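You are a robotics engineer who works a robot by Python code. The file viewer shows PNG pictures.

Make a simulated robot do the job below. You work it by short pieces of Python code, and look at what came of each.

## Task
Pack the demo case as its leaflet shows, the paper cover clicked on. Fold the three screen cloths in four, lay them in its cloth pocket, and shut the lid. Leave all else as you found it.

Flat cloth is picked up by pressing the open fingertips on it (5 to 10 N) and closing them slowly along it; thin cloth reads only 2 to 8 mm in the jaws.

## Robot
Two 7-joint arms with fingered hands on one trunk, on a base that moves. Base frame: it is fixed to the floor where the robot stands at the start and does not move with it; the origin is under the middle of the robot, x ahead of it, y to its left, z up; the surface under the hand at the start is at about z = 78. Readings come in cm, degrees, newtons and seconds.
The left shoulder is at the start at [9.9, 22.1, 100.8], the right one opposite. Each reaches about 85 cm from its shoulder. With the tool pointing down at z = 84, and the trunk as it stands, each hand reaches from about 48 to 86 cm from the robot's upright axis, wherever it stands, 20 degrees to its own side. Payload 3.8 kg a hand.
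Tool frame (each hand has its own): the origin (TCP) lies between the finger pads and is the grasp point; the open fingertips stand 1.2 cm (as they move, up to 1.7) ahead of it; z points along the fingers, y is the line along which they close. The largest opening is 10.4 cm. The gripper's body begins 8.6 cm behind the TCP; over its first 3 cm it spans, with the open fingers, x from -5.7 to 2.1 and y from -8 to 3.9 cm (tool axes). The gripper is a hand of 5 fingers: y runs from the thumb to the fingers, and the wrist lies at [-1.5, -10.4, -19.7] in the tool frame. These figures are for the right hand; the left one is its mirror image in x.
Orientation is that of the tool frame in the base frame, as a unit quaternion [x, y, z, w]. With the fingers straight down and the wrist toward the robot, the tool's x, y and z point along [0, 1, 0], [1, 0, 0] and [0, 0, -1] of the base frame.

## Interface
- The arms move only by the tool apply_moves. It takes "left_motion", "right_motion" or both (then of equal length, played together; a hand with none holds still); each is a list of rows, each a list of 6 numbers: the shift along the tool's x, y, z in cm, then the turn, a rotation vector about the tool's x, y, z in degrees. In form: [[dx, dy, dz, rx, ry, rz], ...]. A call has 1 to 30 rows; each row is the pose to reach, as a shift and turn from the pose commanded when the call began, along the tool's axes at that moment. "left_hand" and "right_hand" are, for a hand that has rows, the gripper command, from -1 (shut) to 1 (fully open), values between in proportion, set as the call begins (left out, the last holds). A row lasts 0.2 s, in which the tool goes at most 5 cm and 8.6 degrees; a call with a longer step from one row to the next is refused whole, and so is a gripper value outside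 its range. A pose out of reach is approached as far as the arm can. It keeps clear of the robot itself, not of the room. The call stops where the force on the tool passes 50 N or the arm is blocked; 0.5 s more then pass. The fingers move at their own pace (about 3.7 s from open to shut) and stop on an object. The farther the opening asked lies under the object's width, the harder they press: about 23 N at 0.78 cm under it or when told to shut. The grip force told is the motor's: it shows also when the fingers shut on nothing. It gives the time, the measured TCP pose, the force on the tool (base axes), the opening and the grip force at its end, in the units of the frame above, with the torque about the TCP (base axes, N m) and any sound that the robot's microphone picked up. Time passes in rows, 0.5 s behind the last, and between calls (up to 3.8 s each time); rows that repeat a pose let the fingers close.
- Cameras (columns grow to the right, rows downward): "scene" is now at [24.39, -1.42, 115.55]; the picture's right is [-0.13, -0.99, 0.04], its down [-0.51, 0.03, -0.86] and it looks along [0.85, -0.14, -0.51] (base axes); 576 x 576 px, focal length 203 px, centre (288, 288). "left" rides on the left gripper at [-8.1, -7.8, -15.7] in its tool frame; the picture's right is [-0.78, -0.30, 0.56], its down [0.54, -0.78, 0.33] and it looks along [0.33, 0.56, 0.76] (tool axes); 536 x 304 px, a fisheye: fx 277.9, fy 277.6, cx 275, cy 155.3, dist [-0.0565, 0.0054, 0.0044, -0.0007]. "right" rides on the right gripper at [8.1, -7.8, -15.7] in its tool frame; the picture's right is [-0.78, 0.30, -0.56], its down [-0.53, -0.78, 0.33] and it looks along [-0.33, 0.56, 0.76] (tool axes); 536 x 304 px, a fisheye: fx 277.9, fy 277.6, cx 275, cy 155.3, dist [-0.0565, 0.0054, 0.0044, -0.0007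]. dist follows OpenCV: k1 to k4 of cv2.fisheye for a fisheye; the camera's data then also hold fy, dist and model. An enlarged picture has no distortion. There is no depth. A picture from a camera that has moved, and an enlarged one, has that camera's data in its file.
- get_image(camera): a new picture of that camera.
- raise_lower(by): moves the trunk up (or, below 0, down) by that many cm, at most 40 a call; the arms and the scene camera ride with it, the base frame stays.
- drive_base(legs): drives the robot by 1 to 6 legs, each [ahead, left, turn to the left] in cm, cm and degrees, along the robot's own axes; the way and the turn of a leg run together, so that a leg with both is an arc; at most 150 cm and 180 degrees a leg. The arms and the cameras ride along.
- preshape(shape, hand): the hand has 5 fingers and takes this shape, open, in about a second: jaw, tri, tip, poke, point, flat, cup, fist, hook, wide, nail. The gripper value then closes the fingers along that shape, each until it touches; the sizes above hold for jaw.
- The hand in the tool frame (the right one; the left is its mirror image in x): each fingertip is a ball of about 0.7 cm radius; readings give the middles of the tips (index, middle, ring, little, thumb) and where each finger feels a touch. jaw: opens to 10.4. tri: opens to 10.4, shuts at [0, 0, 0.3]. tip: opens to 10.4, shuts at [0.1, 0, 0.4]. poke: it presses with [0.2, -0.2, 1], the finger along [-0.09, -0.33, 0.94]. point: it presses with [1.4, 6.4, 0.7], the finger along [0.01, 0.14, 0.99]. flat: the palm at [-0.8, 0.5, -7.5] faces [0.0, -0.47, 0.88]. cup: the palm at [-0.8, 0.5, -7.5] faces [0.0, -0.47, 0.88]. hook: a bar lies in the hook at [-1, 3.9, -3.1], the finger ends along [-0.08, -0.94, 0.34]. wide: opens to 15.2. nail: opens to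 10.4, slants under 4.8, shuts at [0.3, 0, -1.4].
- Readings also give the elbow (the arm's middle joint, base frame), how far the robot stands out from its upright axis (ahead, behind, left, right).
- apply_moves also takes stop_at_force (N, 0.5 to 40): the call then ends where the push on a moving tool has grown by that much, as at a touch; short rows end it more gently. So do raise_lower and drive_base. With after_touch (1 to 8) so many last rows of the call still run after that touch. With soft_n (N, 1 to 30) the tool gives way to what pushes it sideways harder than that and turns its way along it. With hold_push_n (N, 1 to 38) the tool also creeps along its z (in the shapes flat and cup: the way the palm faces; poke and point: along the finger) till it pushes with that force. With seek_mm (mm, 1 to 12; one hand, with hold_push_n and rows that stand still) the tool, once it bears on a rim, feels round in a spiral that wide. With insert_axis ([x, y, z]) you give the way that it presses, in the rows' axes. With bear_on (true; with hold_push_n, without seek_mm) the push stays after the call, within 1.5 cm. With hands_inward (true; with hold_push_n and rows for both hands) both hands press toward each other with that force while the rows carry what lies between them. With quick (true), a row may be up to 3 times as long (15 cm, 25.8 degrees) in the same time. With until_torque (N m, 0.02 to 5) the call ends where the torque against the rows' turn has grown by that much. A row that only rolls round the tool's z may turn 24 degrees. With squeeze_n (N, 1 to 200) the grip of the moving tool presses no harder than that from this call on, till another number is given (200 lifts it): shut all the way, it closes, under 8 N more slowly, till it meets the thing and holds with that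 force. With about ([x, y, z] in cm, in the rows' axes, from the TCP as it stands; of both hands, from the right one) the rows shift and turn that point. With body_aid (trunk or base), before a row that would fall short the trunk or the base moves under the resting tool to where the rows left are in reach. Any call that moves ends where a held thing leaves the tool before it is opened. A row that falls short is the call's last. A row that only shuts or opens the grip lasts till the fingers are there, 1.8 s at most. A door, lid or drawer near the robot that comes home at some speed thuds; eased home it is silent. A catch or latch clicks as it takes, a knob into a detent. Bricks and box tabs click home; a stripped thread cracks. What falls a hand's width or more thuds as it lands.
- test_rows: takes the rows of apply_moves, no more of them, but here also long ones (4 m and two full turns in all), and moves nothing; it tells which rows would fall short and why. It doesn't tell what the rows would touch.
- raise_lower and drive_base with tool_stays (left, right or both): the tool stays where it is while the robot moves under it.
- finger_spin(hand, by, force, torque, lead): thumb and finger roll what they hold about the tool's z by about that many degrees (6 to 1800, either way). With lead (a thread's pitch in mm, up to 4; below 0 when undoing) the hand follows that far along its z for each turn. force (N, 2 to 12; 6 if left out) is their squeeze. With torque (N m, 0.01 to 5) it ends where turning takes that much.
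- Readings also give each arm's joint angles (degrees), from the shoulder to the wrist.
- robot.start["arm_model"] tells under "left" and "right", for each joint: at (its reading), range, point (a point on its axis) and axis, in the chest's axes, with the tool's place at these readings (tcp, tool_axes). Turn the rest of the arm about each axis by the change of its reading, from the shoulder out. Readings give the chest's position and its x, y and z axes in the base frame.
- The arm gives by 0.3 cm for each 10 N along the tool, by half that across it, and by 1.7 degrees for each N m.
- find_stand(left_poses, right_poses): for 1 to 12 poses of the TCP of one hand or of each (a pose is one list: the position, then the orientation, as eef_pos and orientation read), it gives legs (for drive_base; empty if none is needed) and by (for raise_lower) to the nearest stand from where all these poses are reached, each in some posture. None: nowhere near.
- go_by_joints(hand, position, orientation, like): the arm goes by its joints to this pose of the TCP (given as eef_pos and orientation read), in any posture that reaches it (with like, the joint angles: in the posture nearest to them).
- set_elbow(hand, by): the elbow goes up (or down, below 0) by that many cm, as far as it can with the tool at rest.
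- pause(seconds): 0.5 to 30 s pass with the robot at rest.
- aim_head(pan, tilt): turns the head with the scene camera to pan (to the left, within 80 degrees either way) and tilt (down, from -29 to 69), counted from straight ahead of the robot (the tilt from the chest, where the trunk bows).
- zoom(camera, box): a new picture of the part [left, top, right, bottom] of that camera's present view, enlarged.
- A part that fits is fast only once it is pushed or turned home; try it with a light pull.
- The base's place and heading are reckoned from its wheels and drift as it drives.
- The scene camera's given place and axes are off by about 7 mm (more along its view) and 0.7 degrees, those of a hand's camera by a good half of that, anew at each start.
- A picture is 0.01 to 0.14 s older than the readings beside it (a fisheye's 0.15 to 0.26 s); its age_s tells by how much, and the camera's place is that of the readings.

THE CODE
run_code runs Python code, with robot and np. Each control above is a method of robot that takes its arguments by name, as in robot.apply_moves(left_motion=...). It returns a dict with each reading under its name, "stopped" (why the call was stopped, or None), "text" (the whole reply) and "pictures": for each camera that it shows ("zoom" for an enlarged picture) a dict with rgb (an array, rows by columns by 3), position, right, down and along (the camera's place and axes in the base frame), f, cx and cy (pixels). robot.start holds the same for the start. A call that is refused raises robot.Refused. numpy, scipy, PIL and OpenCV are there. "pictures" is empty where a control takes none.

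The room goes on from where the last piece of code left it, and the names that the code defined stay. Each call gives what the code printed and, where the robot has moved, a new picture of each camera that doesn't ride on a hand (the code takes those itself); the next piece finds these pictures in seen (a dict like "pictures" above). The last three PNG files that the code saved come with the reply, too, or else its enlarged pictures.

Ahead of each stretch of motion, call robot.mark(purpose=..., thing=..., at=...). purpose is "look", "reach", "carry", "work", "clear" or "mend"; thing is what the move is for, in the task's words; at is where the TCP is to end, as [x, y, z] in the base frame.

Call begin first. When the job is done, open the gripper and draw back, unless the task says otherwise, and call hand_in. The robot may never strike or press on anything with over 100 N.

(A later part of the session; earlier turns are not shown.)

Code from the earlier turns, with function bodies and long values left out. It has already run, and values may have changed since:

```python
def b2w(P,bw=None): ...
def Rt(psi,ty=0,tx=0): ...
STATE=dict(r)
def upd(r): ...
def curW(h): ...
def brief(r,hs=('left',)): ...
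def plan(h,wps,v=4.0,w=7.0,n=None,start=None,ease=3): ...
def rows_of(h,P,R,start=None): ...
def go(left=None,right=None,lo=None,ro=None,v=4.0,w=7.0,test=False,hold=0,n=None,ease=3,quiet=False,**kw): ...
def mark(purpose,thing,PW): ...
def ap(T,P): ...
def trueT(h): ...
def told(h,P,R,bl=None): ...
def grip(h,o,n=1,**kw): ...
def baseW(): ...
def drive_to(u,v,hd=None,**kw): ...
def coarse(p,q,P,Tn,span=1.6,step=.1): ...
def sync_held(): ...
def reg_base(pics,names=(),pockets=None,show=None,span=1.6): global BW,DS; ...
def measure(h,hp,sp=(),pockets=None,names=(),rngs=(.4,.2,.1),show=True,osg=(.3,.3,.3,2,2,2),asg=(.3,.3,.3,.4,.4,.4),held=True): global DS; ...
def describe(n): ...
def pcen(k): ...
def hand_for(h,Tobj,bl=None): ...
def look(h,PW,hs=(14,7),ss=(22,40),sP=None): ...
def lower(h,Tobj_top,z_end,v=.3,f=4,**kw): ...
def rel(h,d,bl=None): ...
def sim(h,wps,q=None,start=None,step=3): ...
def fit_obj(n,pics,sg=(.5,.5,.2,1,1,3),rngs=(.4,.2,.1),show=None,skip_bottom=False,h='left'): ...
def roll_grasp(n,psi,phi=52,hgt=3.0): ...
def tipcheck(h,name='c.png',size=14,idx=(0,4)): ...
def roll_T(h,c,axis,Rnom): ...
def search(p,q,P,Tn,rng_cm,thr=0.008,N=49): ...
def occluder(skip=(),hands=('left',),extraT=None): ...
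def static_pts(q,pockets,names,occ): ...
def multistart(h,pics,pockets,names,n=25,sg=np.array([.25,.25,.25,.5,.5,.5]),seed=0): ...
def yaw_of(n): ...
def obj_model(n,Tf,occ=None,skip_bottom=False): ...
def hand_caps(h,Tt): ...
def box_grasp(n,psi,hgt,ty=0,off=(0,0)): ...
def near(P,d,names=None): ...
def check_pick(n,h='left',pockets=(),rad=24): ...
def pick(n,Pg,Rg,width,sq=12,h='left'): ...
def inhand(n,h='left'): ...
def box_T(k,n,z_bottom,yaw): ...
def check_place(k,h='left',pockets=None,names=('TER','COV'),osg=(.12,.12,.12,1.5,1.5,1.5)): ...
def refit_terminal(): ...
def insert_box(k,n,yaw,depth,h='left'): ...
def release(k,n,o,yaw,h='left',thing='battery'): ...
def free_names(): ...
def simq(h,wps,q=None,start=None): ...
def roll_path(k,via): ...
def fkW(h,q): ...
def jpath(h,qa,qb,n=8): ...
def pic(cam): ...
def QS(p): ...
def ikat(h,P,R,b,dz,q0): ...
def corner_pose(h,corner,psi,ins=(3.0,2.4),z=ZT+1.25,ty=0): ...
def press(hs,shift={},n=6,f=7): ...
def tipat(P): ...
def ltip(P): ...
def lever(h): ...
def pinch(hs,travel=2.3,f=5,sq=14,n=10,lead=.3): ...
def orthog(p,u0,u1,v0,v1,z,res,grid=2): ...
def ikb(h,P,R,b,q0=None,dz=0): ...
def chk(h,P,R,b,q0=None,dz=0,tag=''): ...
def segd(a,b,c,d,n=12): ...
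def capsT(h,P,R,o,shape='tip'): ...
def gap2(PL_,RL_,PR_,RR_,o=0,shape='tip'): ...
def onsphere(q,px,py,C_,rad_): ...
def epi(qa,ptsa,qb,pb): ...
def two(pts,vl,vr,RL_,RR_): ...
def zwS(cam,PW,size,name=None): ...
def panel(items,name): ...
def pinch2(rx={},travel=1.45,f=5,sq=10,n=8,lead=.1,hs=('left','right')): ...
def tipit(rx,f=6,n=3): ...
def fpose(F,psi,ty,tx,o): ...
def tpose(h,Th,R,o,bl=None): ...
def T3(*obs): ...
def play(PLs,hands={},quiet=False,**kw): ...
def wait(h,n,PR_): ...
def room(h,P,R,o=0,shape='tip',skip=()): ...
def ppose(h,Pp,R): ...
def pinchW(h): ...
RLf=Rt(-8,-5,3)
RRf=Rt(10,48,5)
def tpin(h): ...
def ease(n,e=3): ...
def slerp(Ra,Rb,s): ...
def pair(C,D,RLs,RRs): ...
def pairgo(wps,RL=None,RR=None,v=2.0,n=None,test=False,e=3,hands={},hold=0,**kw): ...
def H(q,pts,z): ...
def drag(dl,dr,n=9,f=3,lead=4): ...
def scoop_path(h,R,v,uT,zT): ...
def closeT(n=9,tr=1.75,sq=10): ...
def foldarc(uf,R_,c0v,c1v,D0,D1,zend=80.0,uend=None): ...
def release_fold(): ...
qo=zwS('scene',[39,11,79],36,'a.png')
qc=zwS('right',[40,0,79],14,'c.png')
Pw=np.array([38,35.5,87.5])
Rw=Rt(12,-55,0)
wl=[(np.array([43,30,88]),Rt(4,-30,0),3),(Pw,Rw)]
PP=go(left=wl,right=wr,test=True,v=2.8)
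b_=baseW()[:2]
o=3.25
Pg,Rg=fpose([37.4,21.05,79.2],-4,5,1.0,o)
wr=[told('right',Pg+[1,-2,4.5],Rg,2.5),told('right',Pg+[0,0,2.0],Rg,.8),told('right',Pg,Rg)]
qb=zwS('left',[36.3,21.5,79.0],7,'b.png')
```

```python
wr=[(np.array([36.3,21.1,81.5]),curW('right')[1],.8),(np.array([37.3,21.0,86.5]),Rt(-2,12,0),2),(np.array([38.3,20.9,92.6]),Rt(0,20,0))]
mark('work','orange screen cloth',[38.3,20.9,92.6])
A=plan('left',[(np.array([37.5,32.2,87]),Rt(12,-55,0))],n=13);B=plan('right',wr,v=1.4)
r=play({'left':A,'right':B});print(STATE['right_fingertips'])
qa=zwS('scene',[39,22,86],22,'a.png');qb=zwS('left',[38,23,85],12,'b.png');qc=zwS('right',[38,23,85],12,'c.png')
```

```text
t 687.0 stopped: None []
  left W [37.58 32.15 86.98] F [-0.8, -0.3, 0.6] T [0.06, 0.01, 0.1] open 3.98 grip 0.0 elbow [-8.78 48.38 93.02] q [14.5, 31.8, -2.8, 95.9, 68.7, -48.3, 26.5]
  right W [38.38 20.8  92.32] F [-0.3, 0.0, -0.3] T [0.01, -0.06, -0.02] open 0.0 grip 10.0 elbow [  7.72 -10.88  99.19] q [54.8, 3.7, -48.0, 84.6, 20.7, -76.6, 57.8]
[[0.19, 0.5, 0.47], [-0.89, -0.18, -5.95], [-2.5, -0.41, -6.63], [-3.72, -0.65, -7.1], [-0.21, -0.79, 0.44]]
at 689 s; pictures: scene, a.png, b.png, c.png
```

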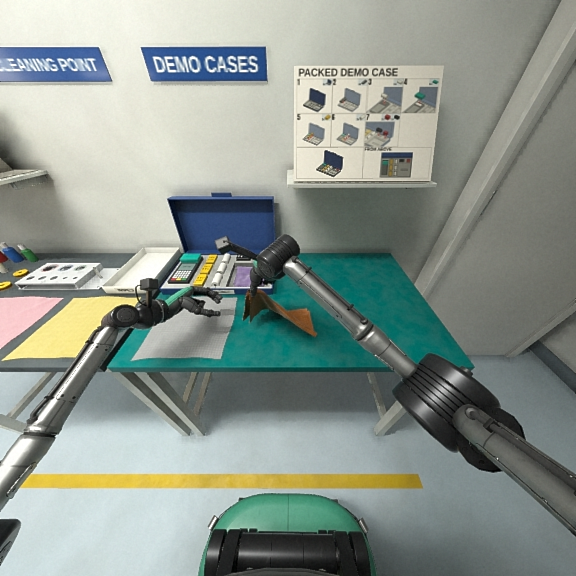

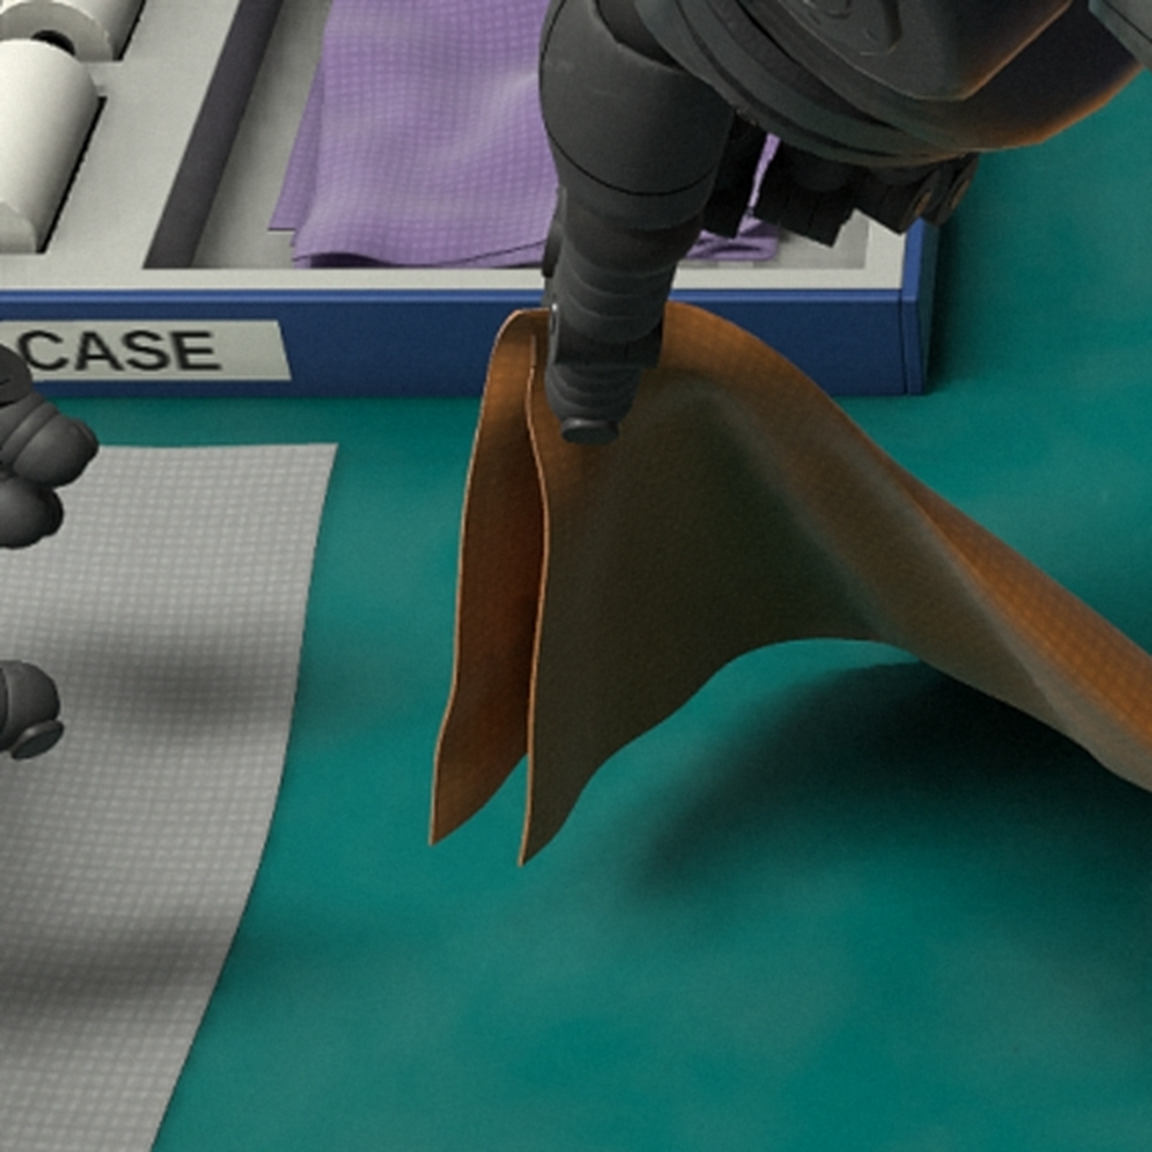

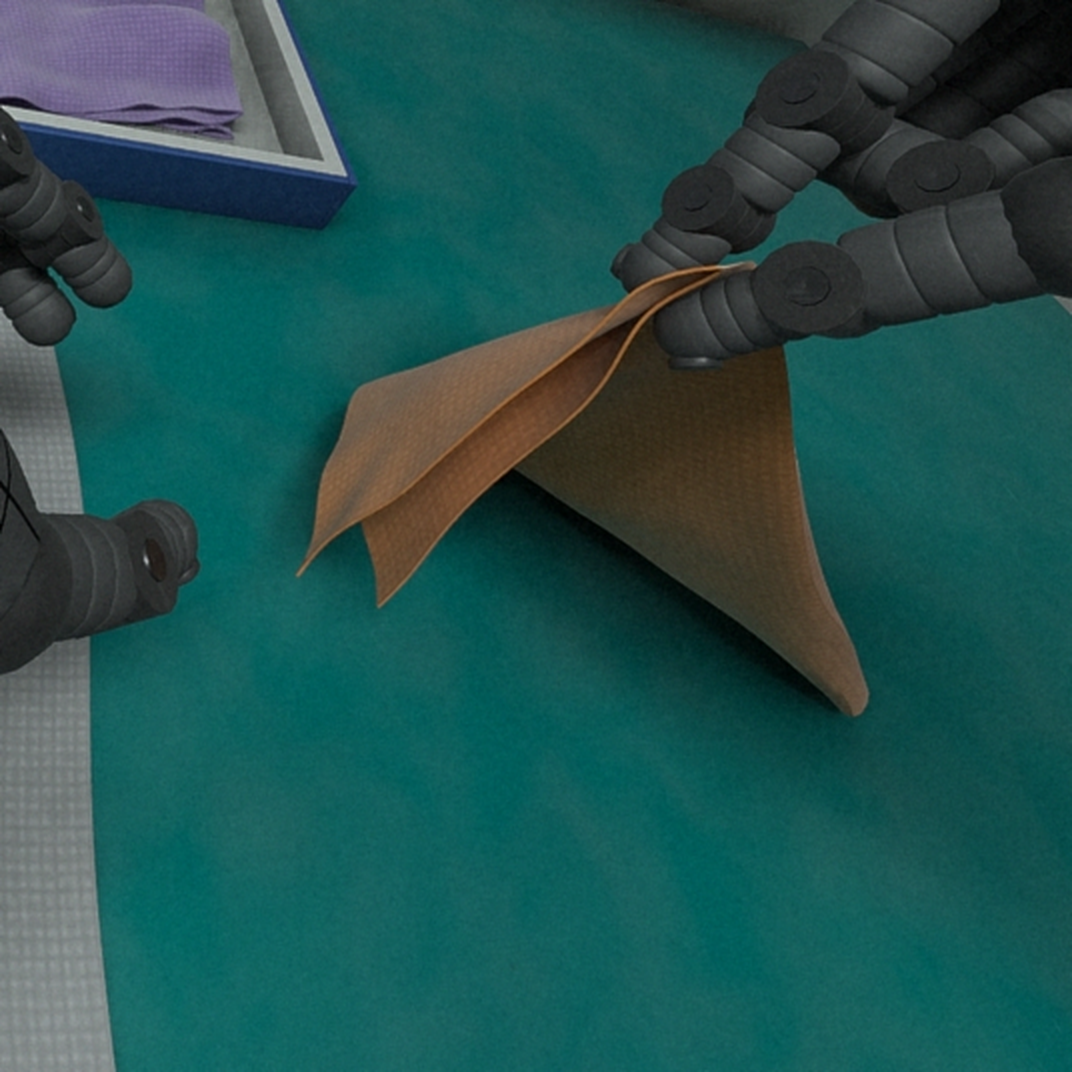

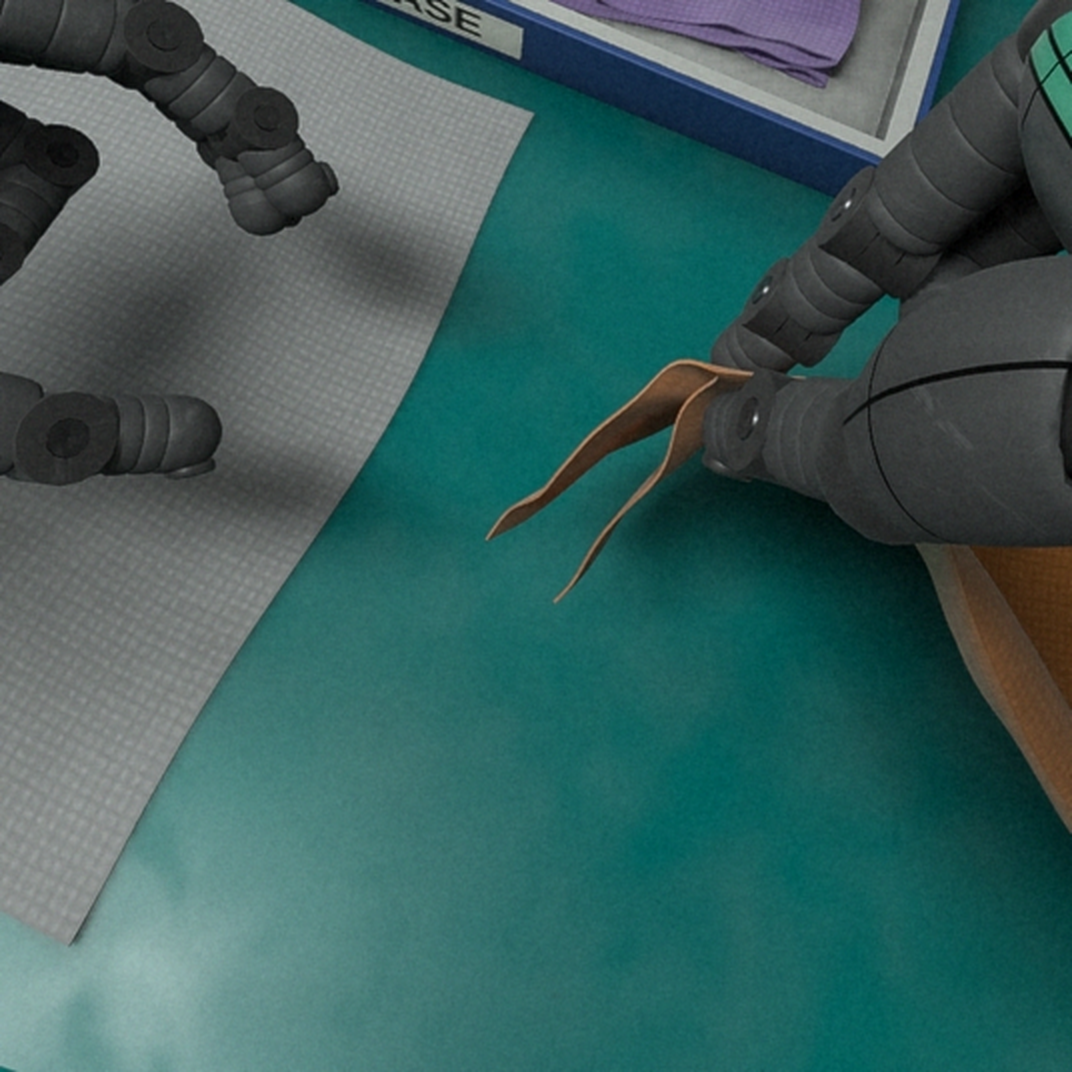

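```python
O1=T3((qa,431,846),(qb,297,576),(qc,486,541));O2=T3((qa,521,867),(qb,379,607),(qc,555,603))
endT_l=[(297,576),(320,545),(360,518),(420,475),(500,410),(590,340),(630,295),(680,270)]
for pb in[(437,760),(453,680),(459,580),(470,460)]:
    e,X_,a_=epi(qb,endT_l,qa,pb);print('end top',b2w(X_).round(2),round(e,2))
endB_l=[(379,607),(420,560),(460,515),(510,470),(580,410),(620,355),(660,305)]
for pb in[(527,800),(533,700),(543,600),(546,500)]:
    e,X_,a_=epi(qb,endB_l,qa,pb);print('end low',b2w(X_).round(2),round(e,2))
opB_s=[(521,867),(560,830),(590,780),(660,720),(735,660),(820,637),(880,640)]
for pb in[(376,575),(368,545),(361,522)]:
    e,X_,a_=epi(qa,opB_s,qb,pb);print('open low',b2w(X_).round(2),round(e,2),a_.round())
opT_s=[(431,846),(480,808),(527,755),(600,700),(700,640)]
for pb in[(310,540),(320,485),(340,435)]:
    e,X_,a_=epi(qa,opT_s,qb,pb);print('open top',b2w(X_).round(2),round(e,2),a_.round())
print(pinchW('right'))
```

```text
[36.12 24.9  81.69] [0.02 0.09 0.1 ]
[35.23 22.88 82.11] [0.12 0.14 0.19]
end top [36.47 24.54 83.7 ] 0.02
end top [36.69 24.01 85.63] 0.04
end top [36.94 23.61 87.98] 0.05
end top [37.24 23.09 90.7 ] 0.02
end low [35.54 22.73 83.69] 0.03
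end low [36.12 22.45 85.72] 0.02
end low [36.56 22.06 87.9 ] 0.02
end low [36.97 21.82 89.95] 0.03
open low [35.98 22.61 81.98] 0.0 [548. 841.]
open low [36.93 22.35 81.69] 0.01 [570. 812.]
open low [37.7  22.19 81.49] 0.02 [586. 788.]
open top [37.05 24.15 81.63] 0.01 [478. 810.]
open top [38.76 23.24 81.51] 0.02 [538. 747.]
open top [40.62 21.79 81.24] 0.01 [625. 685.]
[38.35 20.93 92.26]
at 689 s; pictures: none, as the robot has not moved
```

```python
Rl=Rt(58,-60,0);Tg=np.array([37.5,23.0,83.55]);Pg=Tg-Rl@np.array([0,-.2,.5])
chk('left',Pg,Rl,baseW()[:2]);print(gap2(Pg,Rl,*curW('right'),4.2,'tri'),room('left',Pg,Rl,4.2,'tri'))
d=np.array([.85,-.5,-.15])
wl=[told('left',Pg-6*d+[0,1,.5],Rt(50,-59,0),1.5),told('left',Pg-3*d,Rl,1.0),told('left',Pg,Rl)]
PP=go(left=wl,test=True,v=2,w=6.5)
print([gap2(a,b,*curW('right'),4.2,'tri')[0] for a,b in zip(*PP['left'])])
print(np.array([np.concatenate([(p+R@np.array([0,sg*2.9,.35])) for sg in(-1,1)]) for p,R in zip(*PP['left'])]).round(1).tolist())
```

```text
l [37.2 23.4 83.8] [  3.   5. -18. 108. -34. -46. 112.] err 0.01 m 28 elb [-14.  35.  88.] wr [17. 24. 92.] d 41
(np.float64(4.3), (3, 5)) (3.3, 13, [34.5, 28.8, 78.1])
12 rows: every row is in reach
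left 
[np.float64(9.4), np.float64(9.2), np.float64(8.7), np.float64(8.3), np.float64(8.0), np.float64(7.9), np.float64(7.8), np.float64(7.4), np.float64(6.6), np.float64(5.5), np.float64(4.9), np.float64(4.6)]
[[34.6, 30.9, 86.7, 40.2, 32.3, 86.7], [34.1, 30.3, 86.4, 39.6, 32.0, 86.5], [33.3, 29.3, 86.1, 38.7, 31.6, 86.2], [32.7, 28.3, 85.8, 37.7, 31.1, 85.9], [32.0, 27.3, 85.5, 36.7, 30.6, 85.5], [31.3, 26.3, 85.2, 35.7, 30.2, 85.2], [30.9, 25.4, 84.9, 34.8, 29.6, 84.9], [31.4, 24.0, 84.4, 34.9, 28.6, 84.4], [32.8, 22.7, 83.9, 36.0, 27.5, 83.9], [34.3, 21.6, 83.6, 37.4, 26.6, 83.6], [35.3, 21.0, 83.4, 38.4, 25.9, 83.4], [35.9, 20.7, 83.3, 38.9, 25.6, 83.3]]
at 689 s; pictures: scene
```

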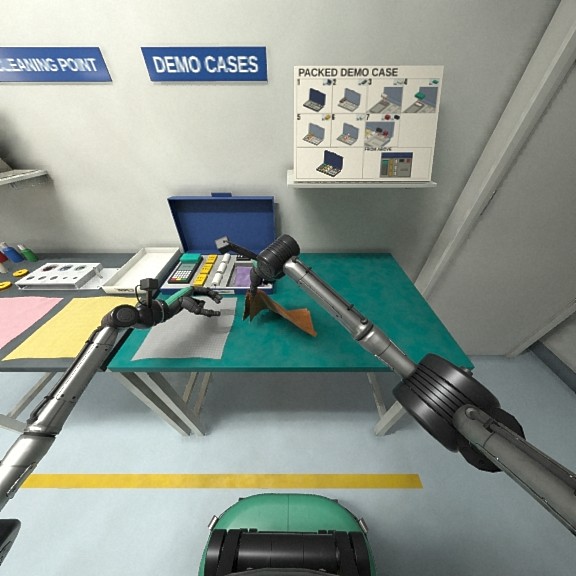

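```python
mark('reach','orange screen cloth',Pg)
r=go(left=wl,v=2,w=6.5)
qa=zwS('scene',Tg,14,'a.png');qb=zwS('left',Tg,9,'b.png');qc=zwS('right',Tg,10,'c.png')
```

```text
t 692.6 stopped: None []
  left W [37.08 23.29 83.5 ] F [-0.9, -0.1, 0.4] T [-0.01, 0.01, 0.0] open 4.0 grip 0.1 elbow [-12.86  38.45  88.4 ] q [5.9, 12.8, -24.2, 107.6, -33.9, -50.1, 120.7]
at 693 s; pictures: scene, a.png, b.png, c.png
```

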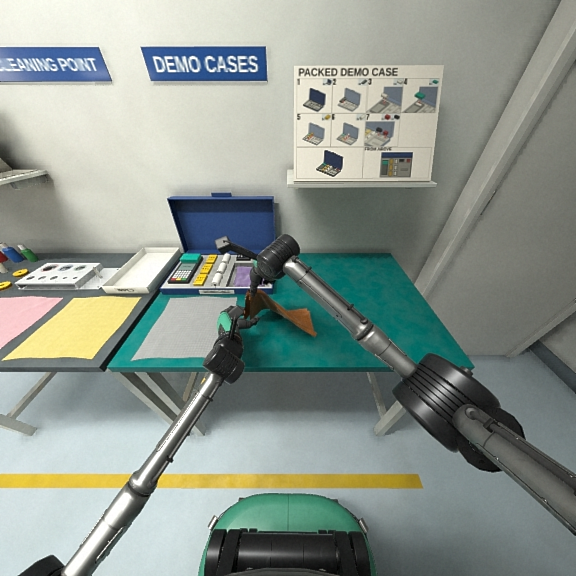

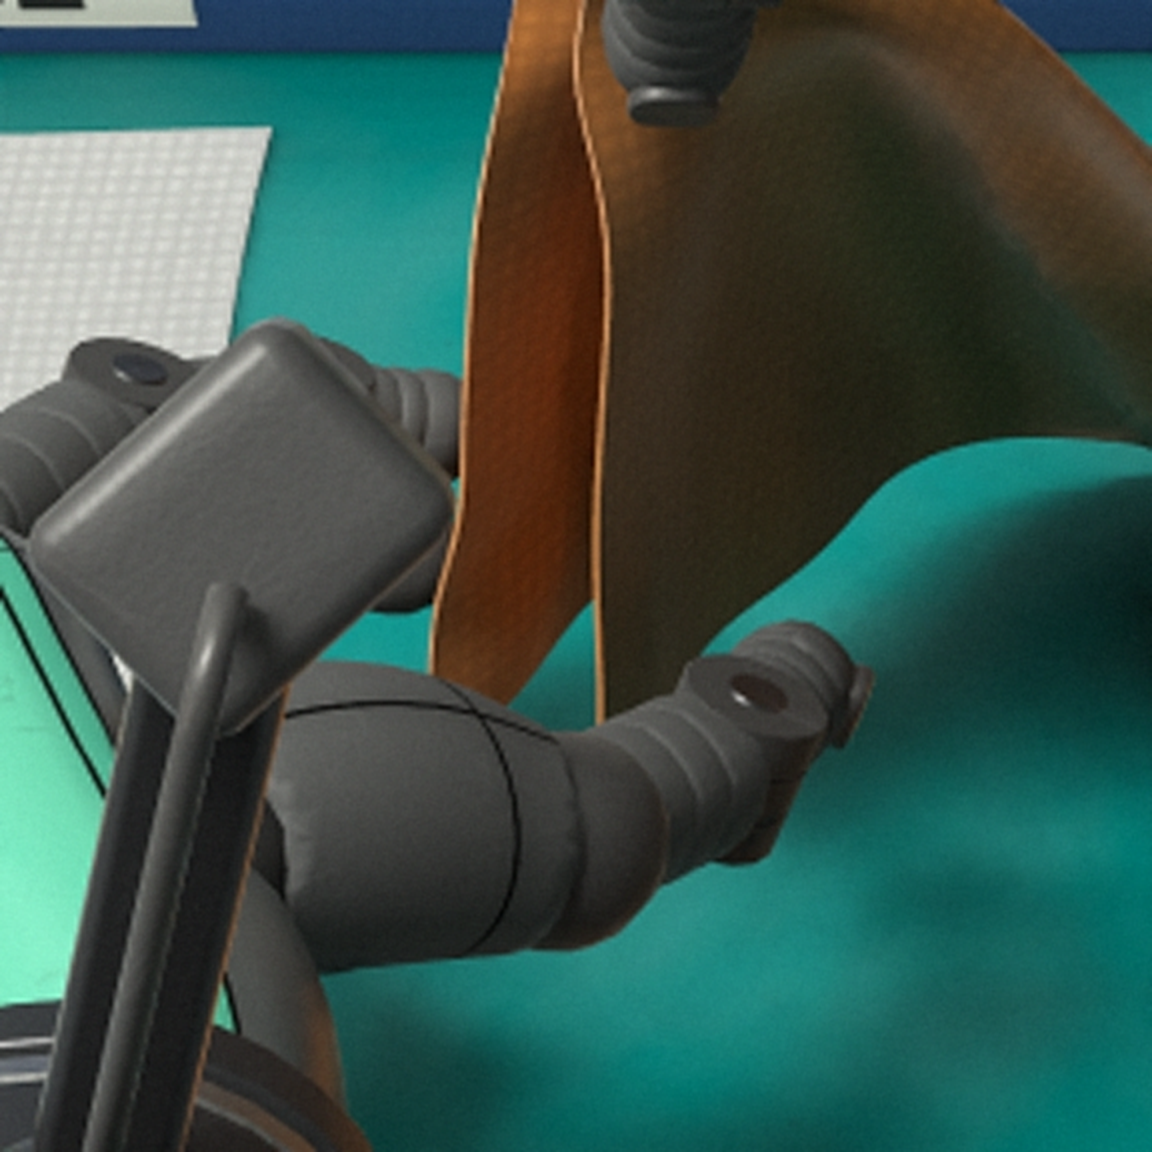

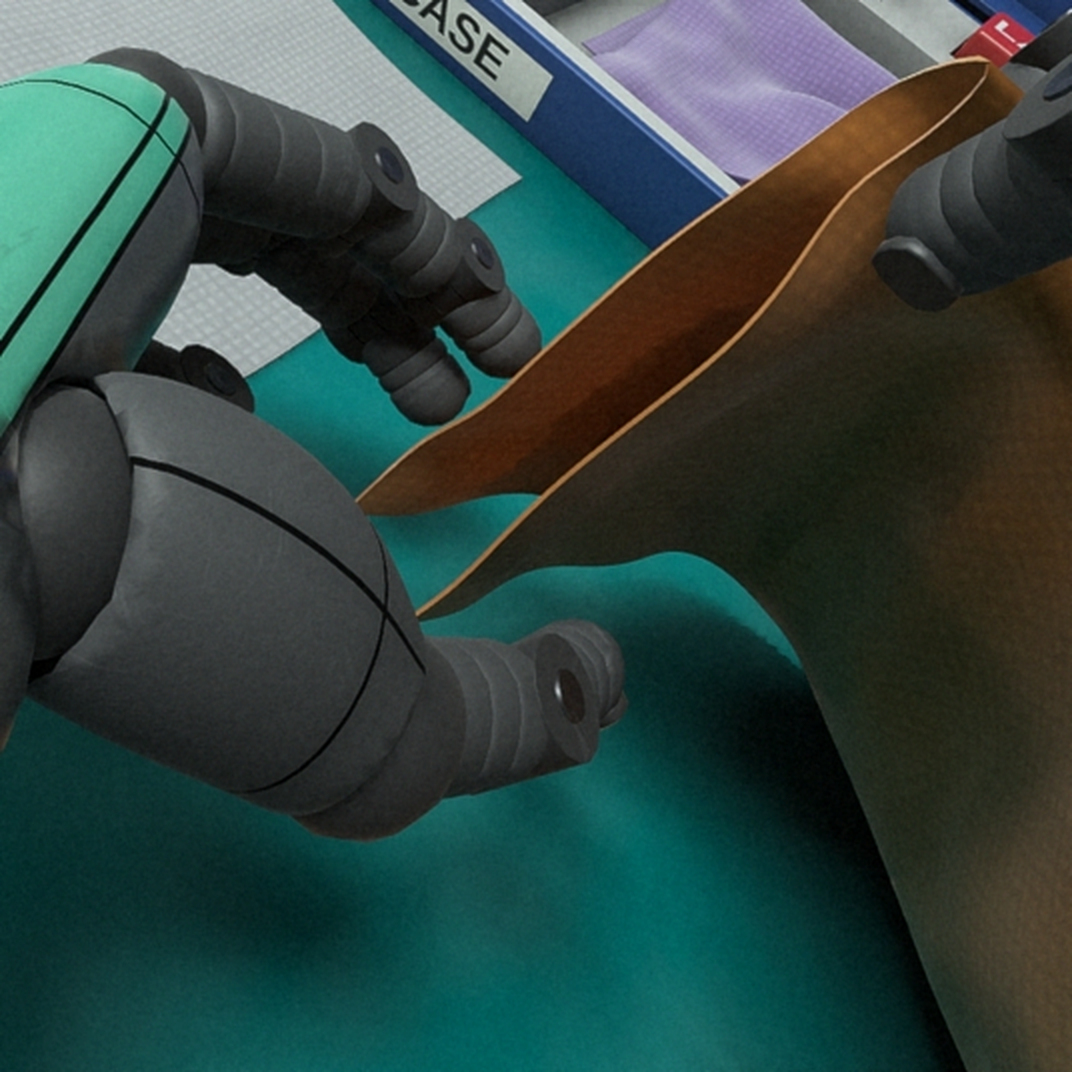

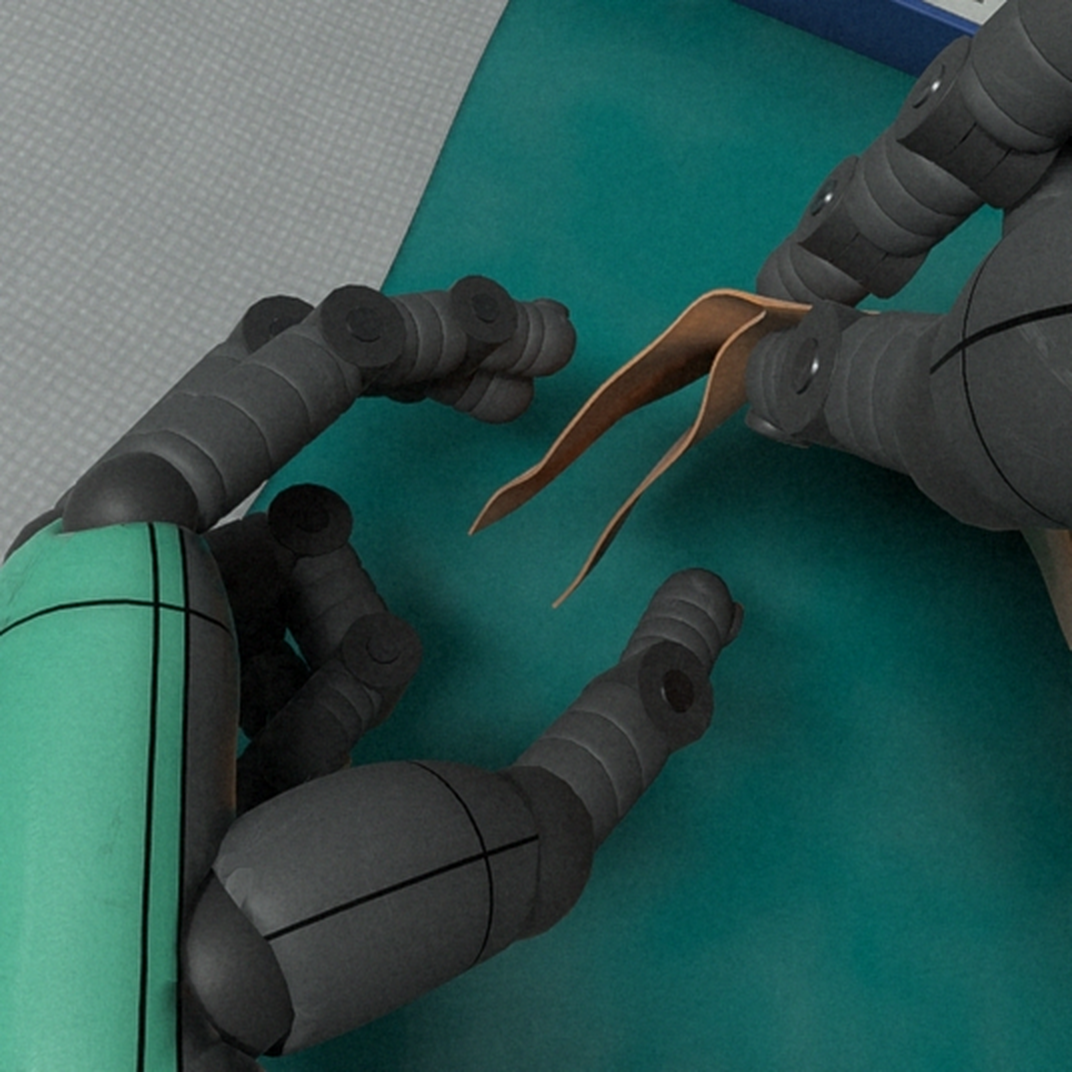

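```python
P,R=curW('left')
Ps=[P+[0,0,-.15 if k<6 else min(.2,-.15+.12*(k-5))] for k in range(1,11)]
r=upd(robot.apply_moves(left_motion=rows_of('left',Ps,[R]*10),left_hand=-1,squeeze_n=12));brief(r,('left','right'));print(STATE['left_fingertips'],STATE['right_fingertips'])
PINCH={'left':np.array([-.05,-.2,.5]),'right':np.array([0,-.15,.45])}
print(pinchW('left'),pinchW('right'),np.linalg.norm(pinchW('left')-pinchW('right')))
qa=zwS('scene',Tg+[0,0,3],16,'a.png');qb=zwS('left',Tg,9,'b.png');qc=zwS('right',Tg,10,'c.png')
```

```text
t 695.2 stopped: None [('left_mean force', [-0.88, -0.17, 0.59]), ('right_mean force', [-0.05, 0.21, -0.49])]
  left W [37.04 23.3  83.71] F [-0.8, -0.2, 0.7] T [0.0, 0.02, 0.02] open 0.0 grip 11.9 elbow [-12.86  38.45  88.4 ] q [5.9, 12.8, -24.1, 108.0, -33.5, -50.4, 120.2]
  right W [38.37 20.8  92.31] F [0.0, 0.3, -0.5] T [-0.01, -0.02, -0.02] open 0.0 grip 10.2 elbow [  7.72 -10.88  99.19] q [54.8, 3.7, -48.0, 84.7, 20.7, -76.6, 57.8]
[[-0.99, 0.62, 0.55], [0.71, 0.72, 0.67], [2.44, -0.62, -6.0], [3.52, -0.83, -6.61], [0.02, -0.57, 0.5]] [[0.19, 0.5, 0.47], [-0.89, -0.18, -5.95], [-2.5, -0.41, -6.63], [-3.72, -0.65, -7.1], [-0.21, -0.79, 0.44]]
[37.43 22.94 83.8 ] [38.32 20.95 92.19] 8.660858845390786
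at 696 s; pictures: scene, a.png, b.png, c.png
```

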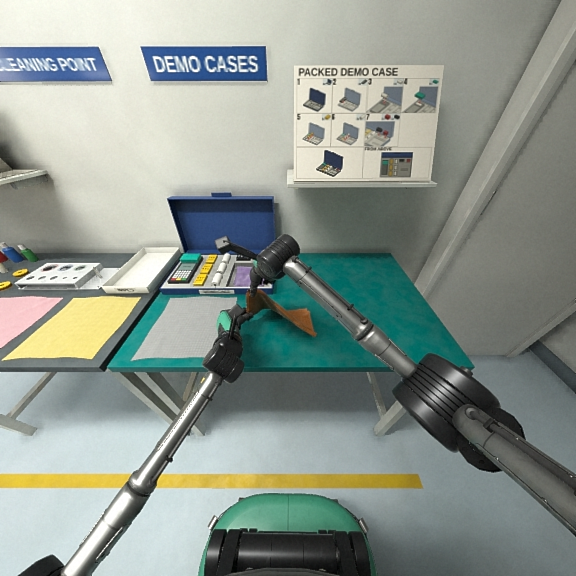

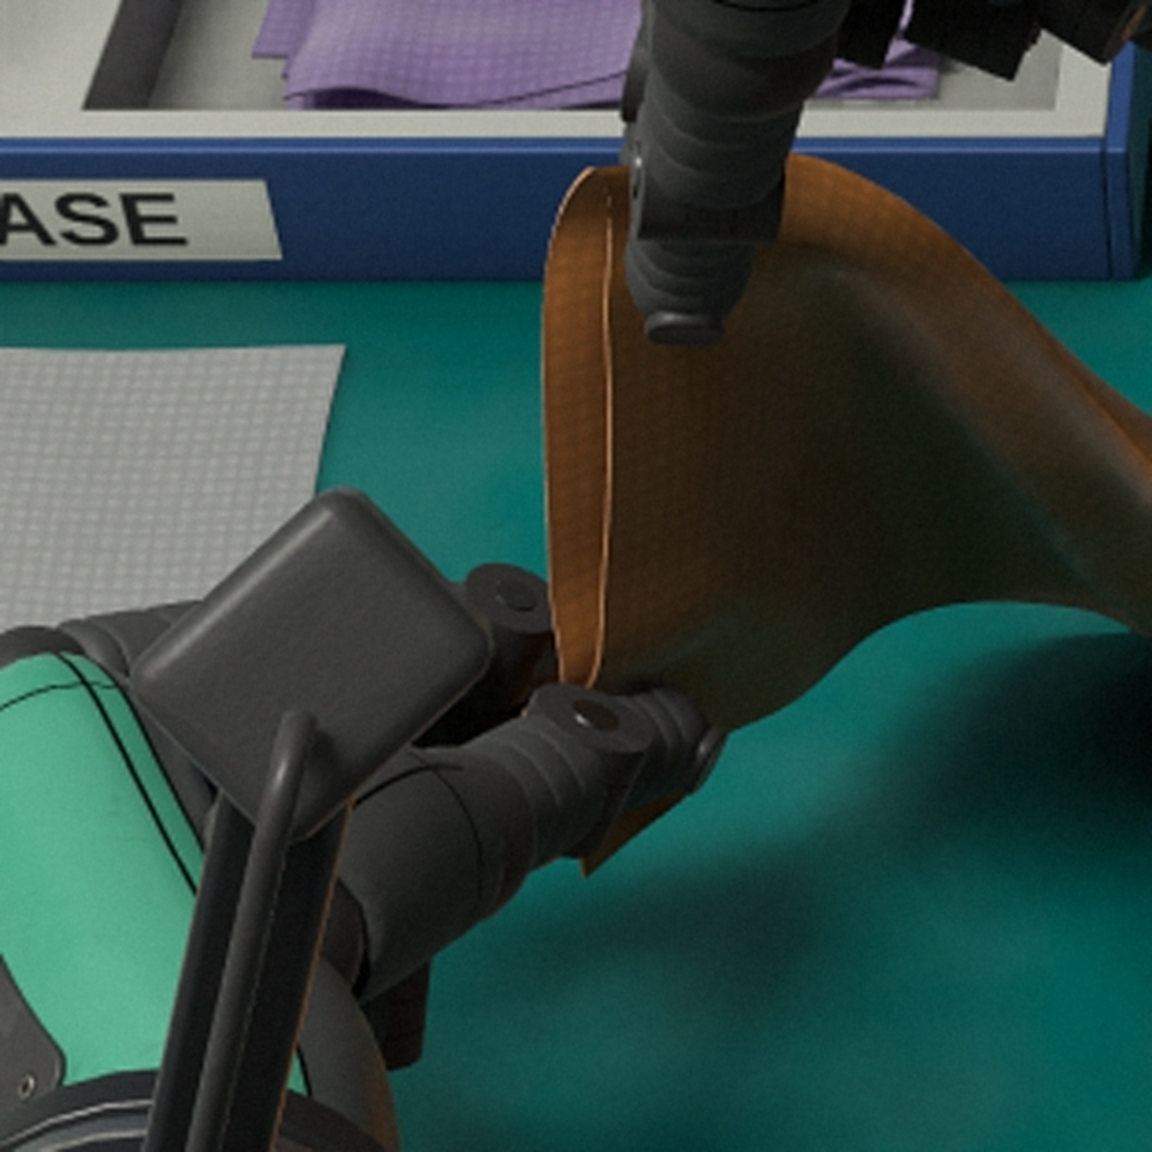

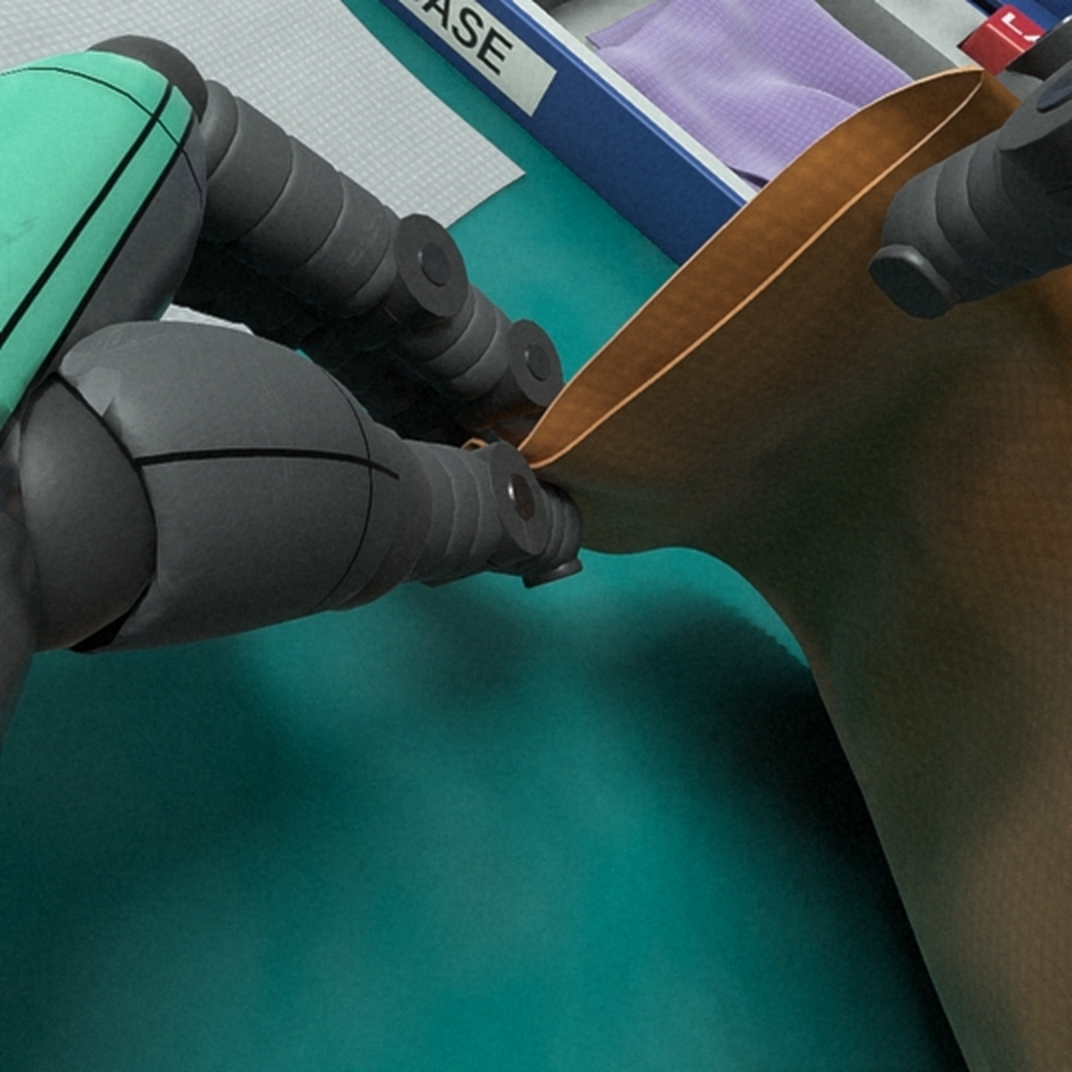

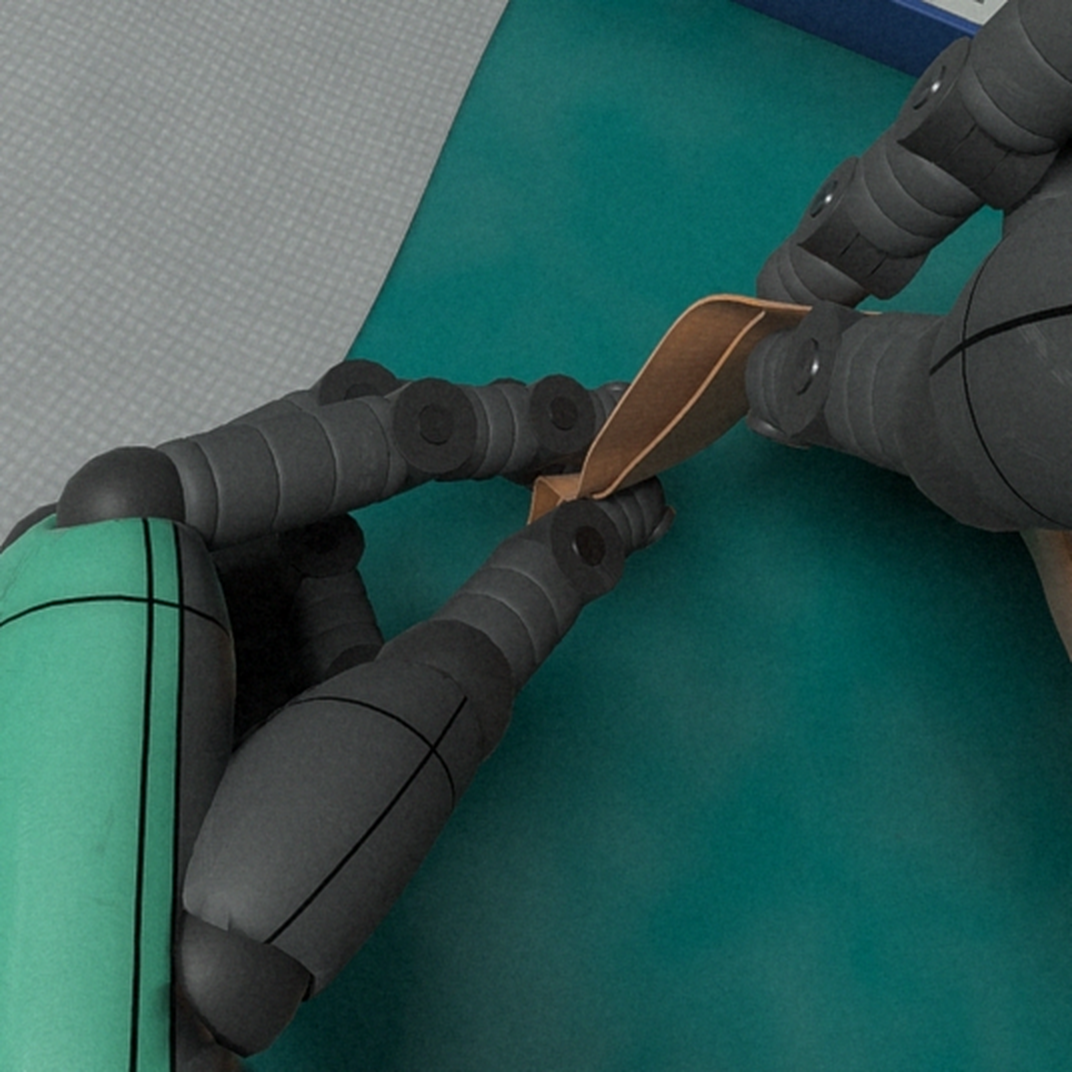

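```python
PINCH['left']=np.array([-.05,.05,.55])
def liftlevel(cend,Dend,RL,RR,n=22,rise=1.0):
    a,b=pinchW('left'),pinchW('right');c0=(a+b)/2;d0=a-b;Dend=np.array(Dend,float)
    s=ease(n);L0,L1=np.linalg.norm(d0),np.linalg.norm(Dend);L=L0+(L1-L0)*np.minimum(1,s*3)
    om=np.arccos(d0@Dend/L0/L1);D=(np.sin((1-s)*om)[:,None]*d0/L0+np.sin(s*om)[:,None]*Dend/L1)/np.sin(om)*L[:,None]
    C=c0+(np.array(cend)-c0)*np.stack([s,s,s**rise],1)
    PP=pair(C,D,slerp(curW('left')[1],RL,s),slerp(curW('right')[1],RR,s))
    print('gap',min(gap2(PP['left'][0][i],PP['left'][1][i],PP['right'][0][i],PP['right'][1][i],0,'tri')[0] for i in range(n)))
    print(robot.test_rows(**{h+'_motion':rows_of(h,*PP[h]) for h in PP})['text'].split('fingertips at')[0]);return PP
PP=liftlevel([31.5,13.2,103.2],[0,8.2,-.3],RLf,RRf,n=20,rise=.9)
```

```text
gap 3.8
every row is in reach
left
at 696 s; pictures: scene
```

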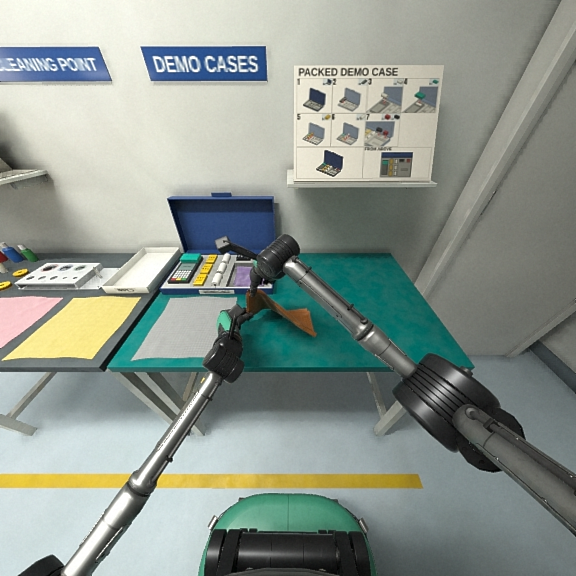

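```python
mark('carry','orange screen cloth',[31.5,13.2,103.2])
r=play(PP);print(pinchW('left'),pinchW('right'),STATE['right_fingertips'][0],STATE['right_fingertips'][4])
qa=zwS('scene',[32,13,92],34,'a.png');qb=zwS('left',[31.5,13,96],22,'b.png');qc=zwS('right',[31.5,13,95],22,'c.png')
```

```text
t 700.2 stopped: None []
  left W [ 31.3   17.38 103.27] F [0.2, -0.9, -0.2] T [0.03, 0.0, 0.05] open 0.0 grip 11.9 elbow [  7.03  44.09 101.71] q [56.6, 25.8, -37.1, 116.9, 34.6, -101.0, 44.2]
  right W [ 31.58   8.75 103.37] F [-0.5, 1.1, 0.4] T [-0.01, -0.01, -0.02] open 0.0 grip 9.9 elbow [  0.51 -25.25  97.1 ] q [39.1, 31.2, -25.0, 116.1, 56.9, -66.3, 52.9]
[ 31.46  17.32 103.03] [ 31.51   9.07 103.36] [0.15, 0.5, 0.4] [-0.34, -0.77, 0.38]
at 701 s; pictures: scene, a.png, b.png, c.png
```

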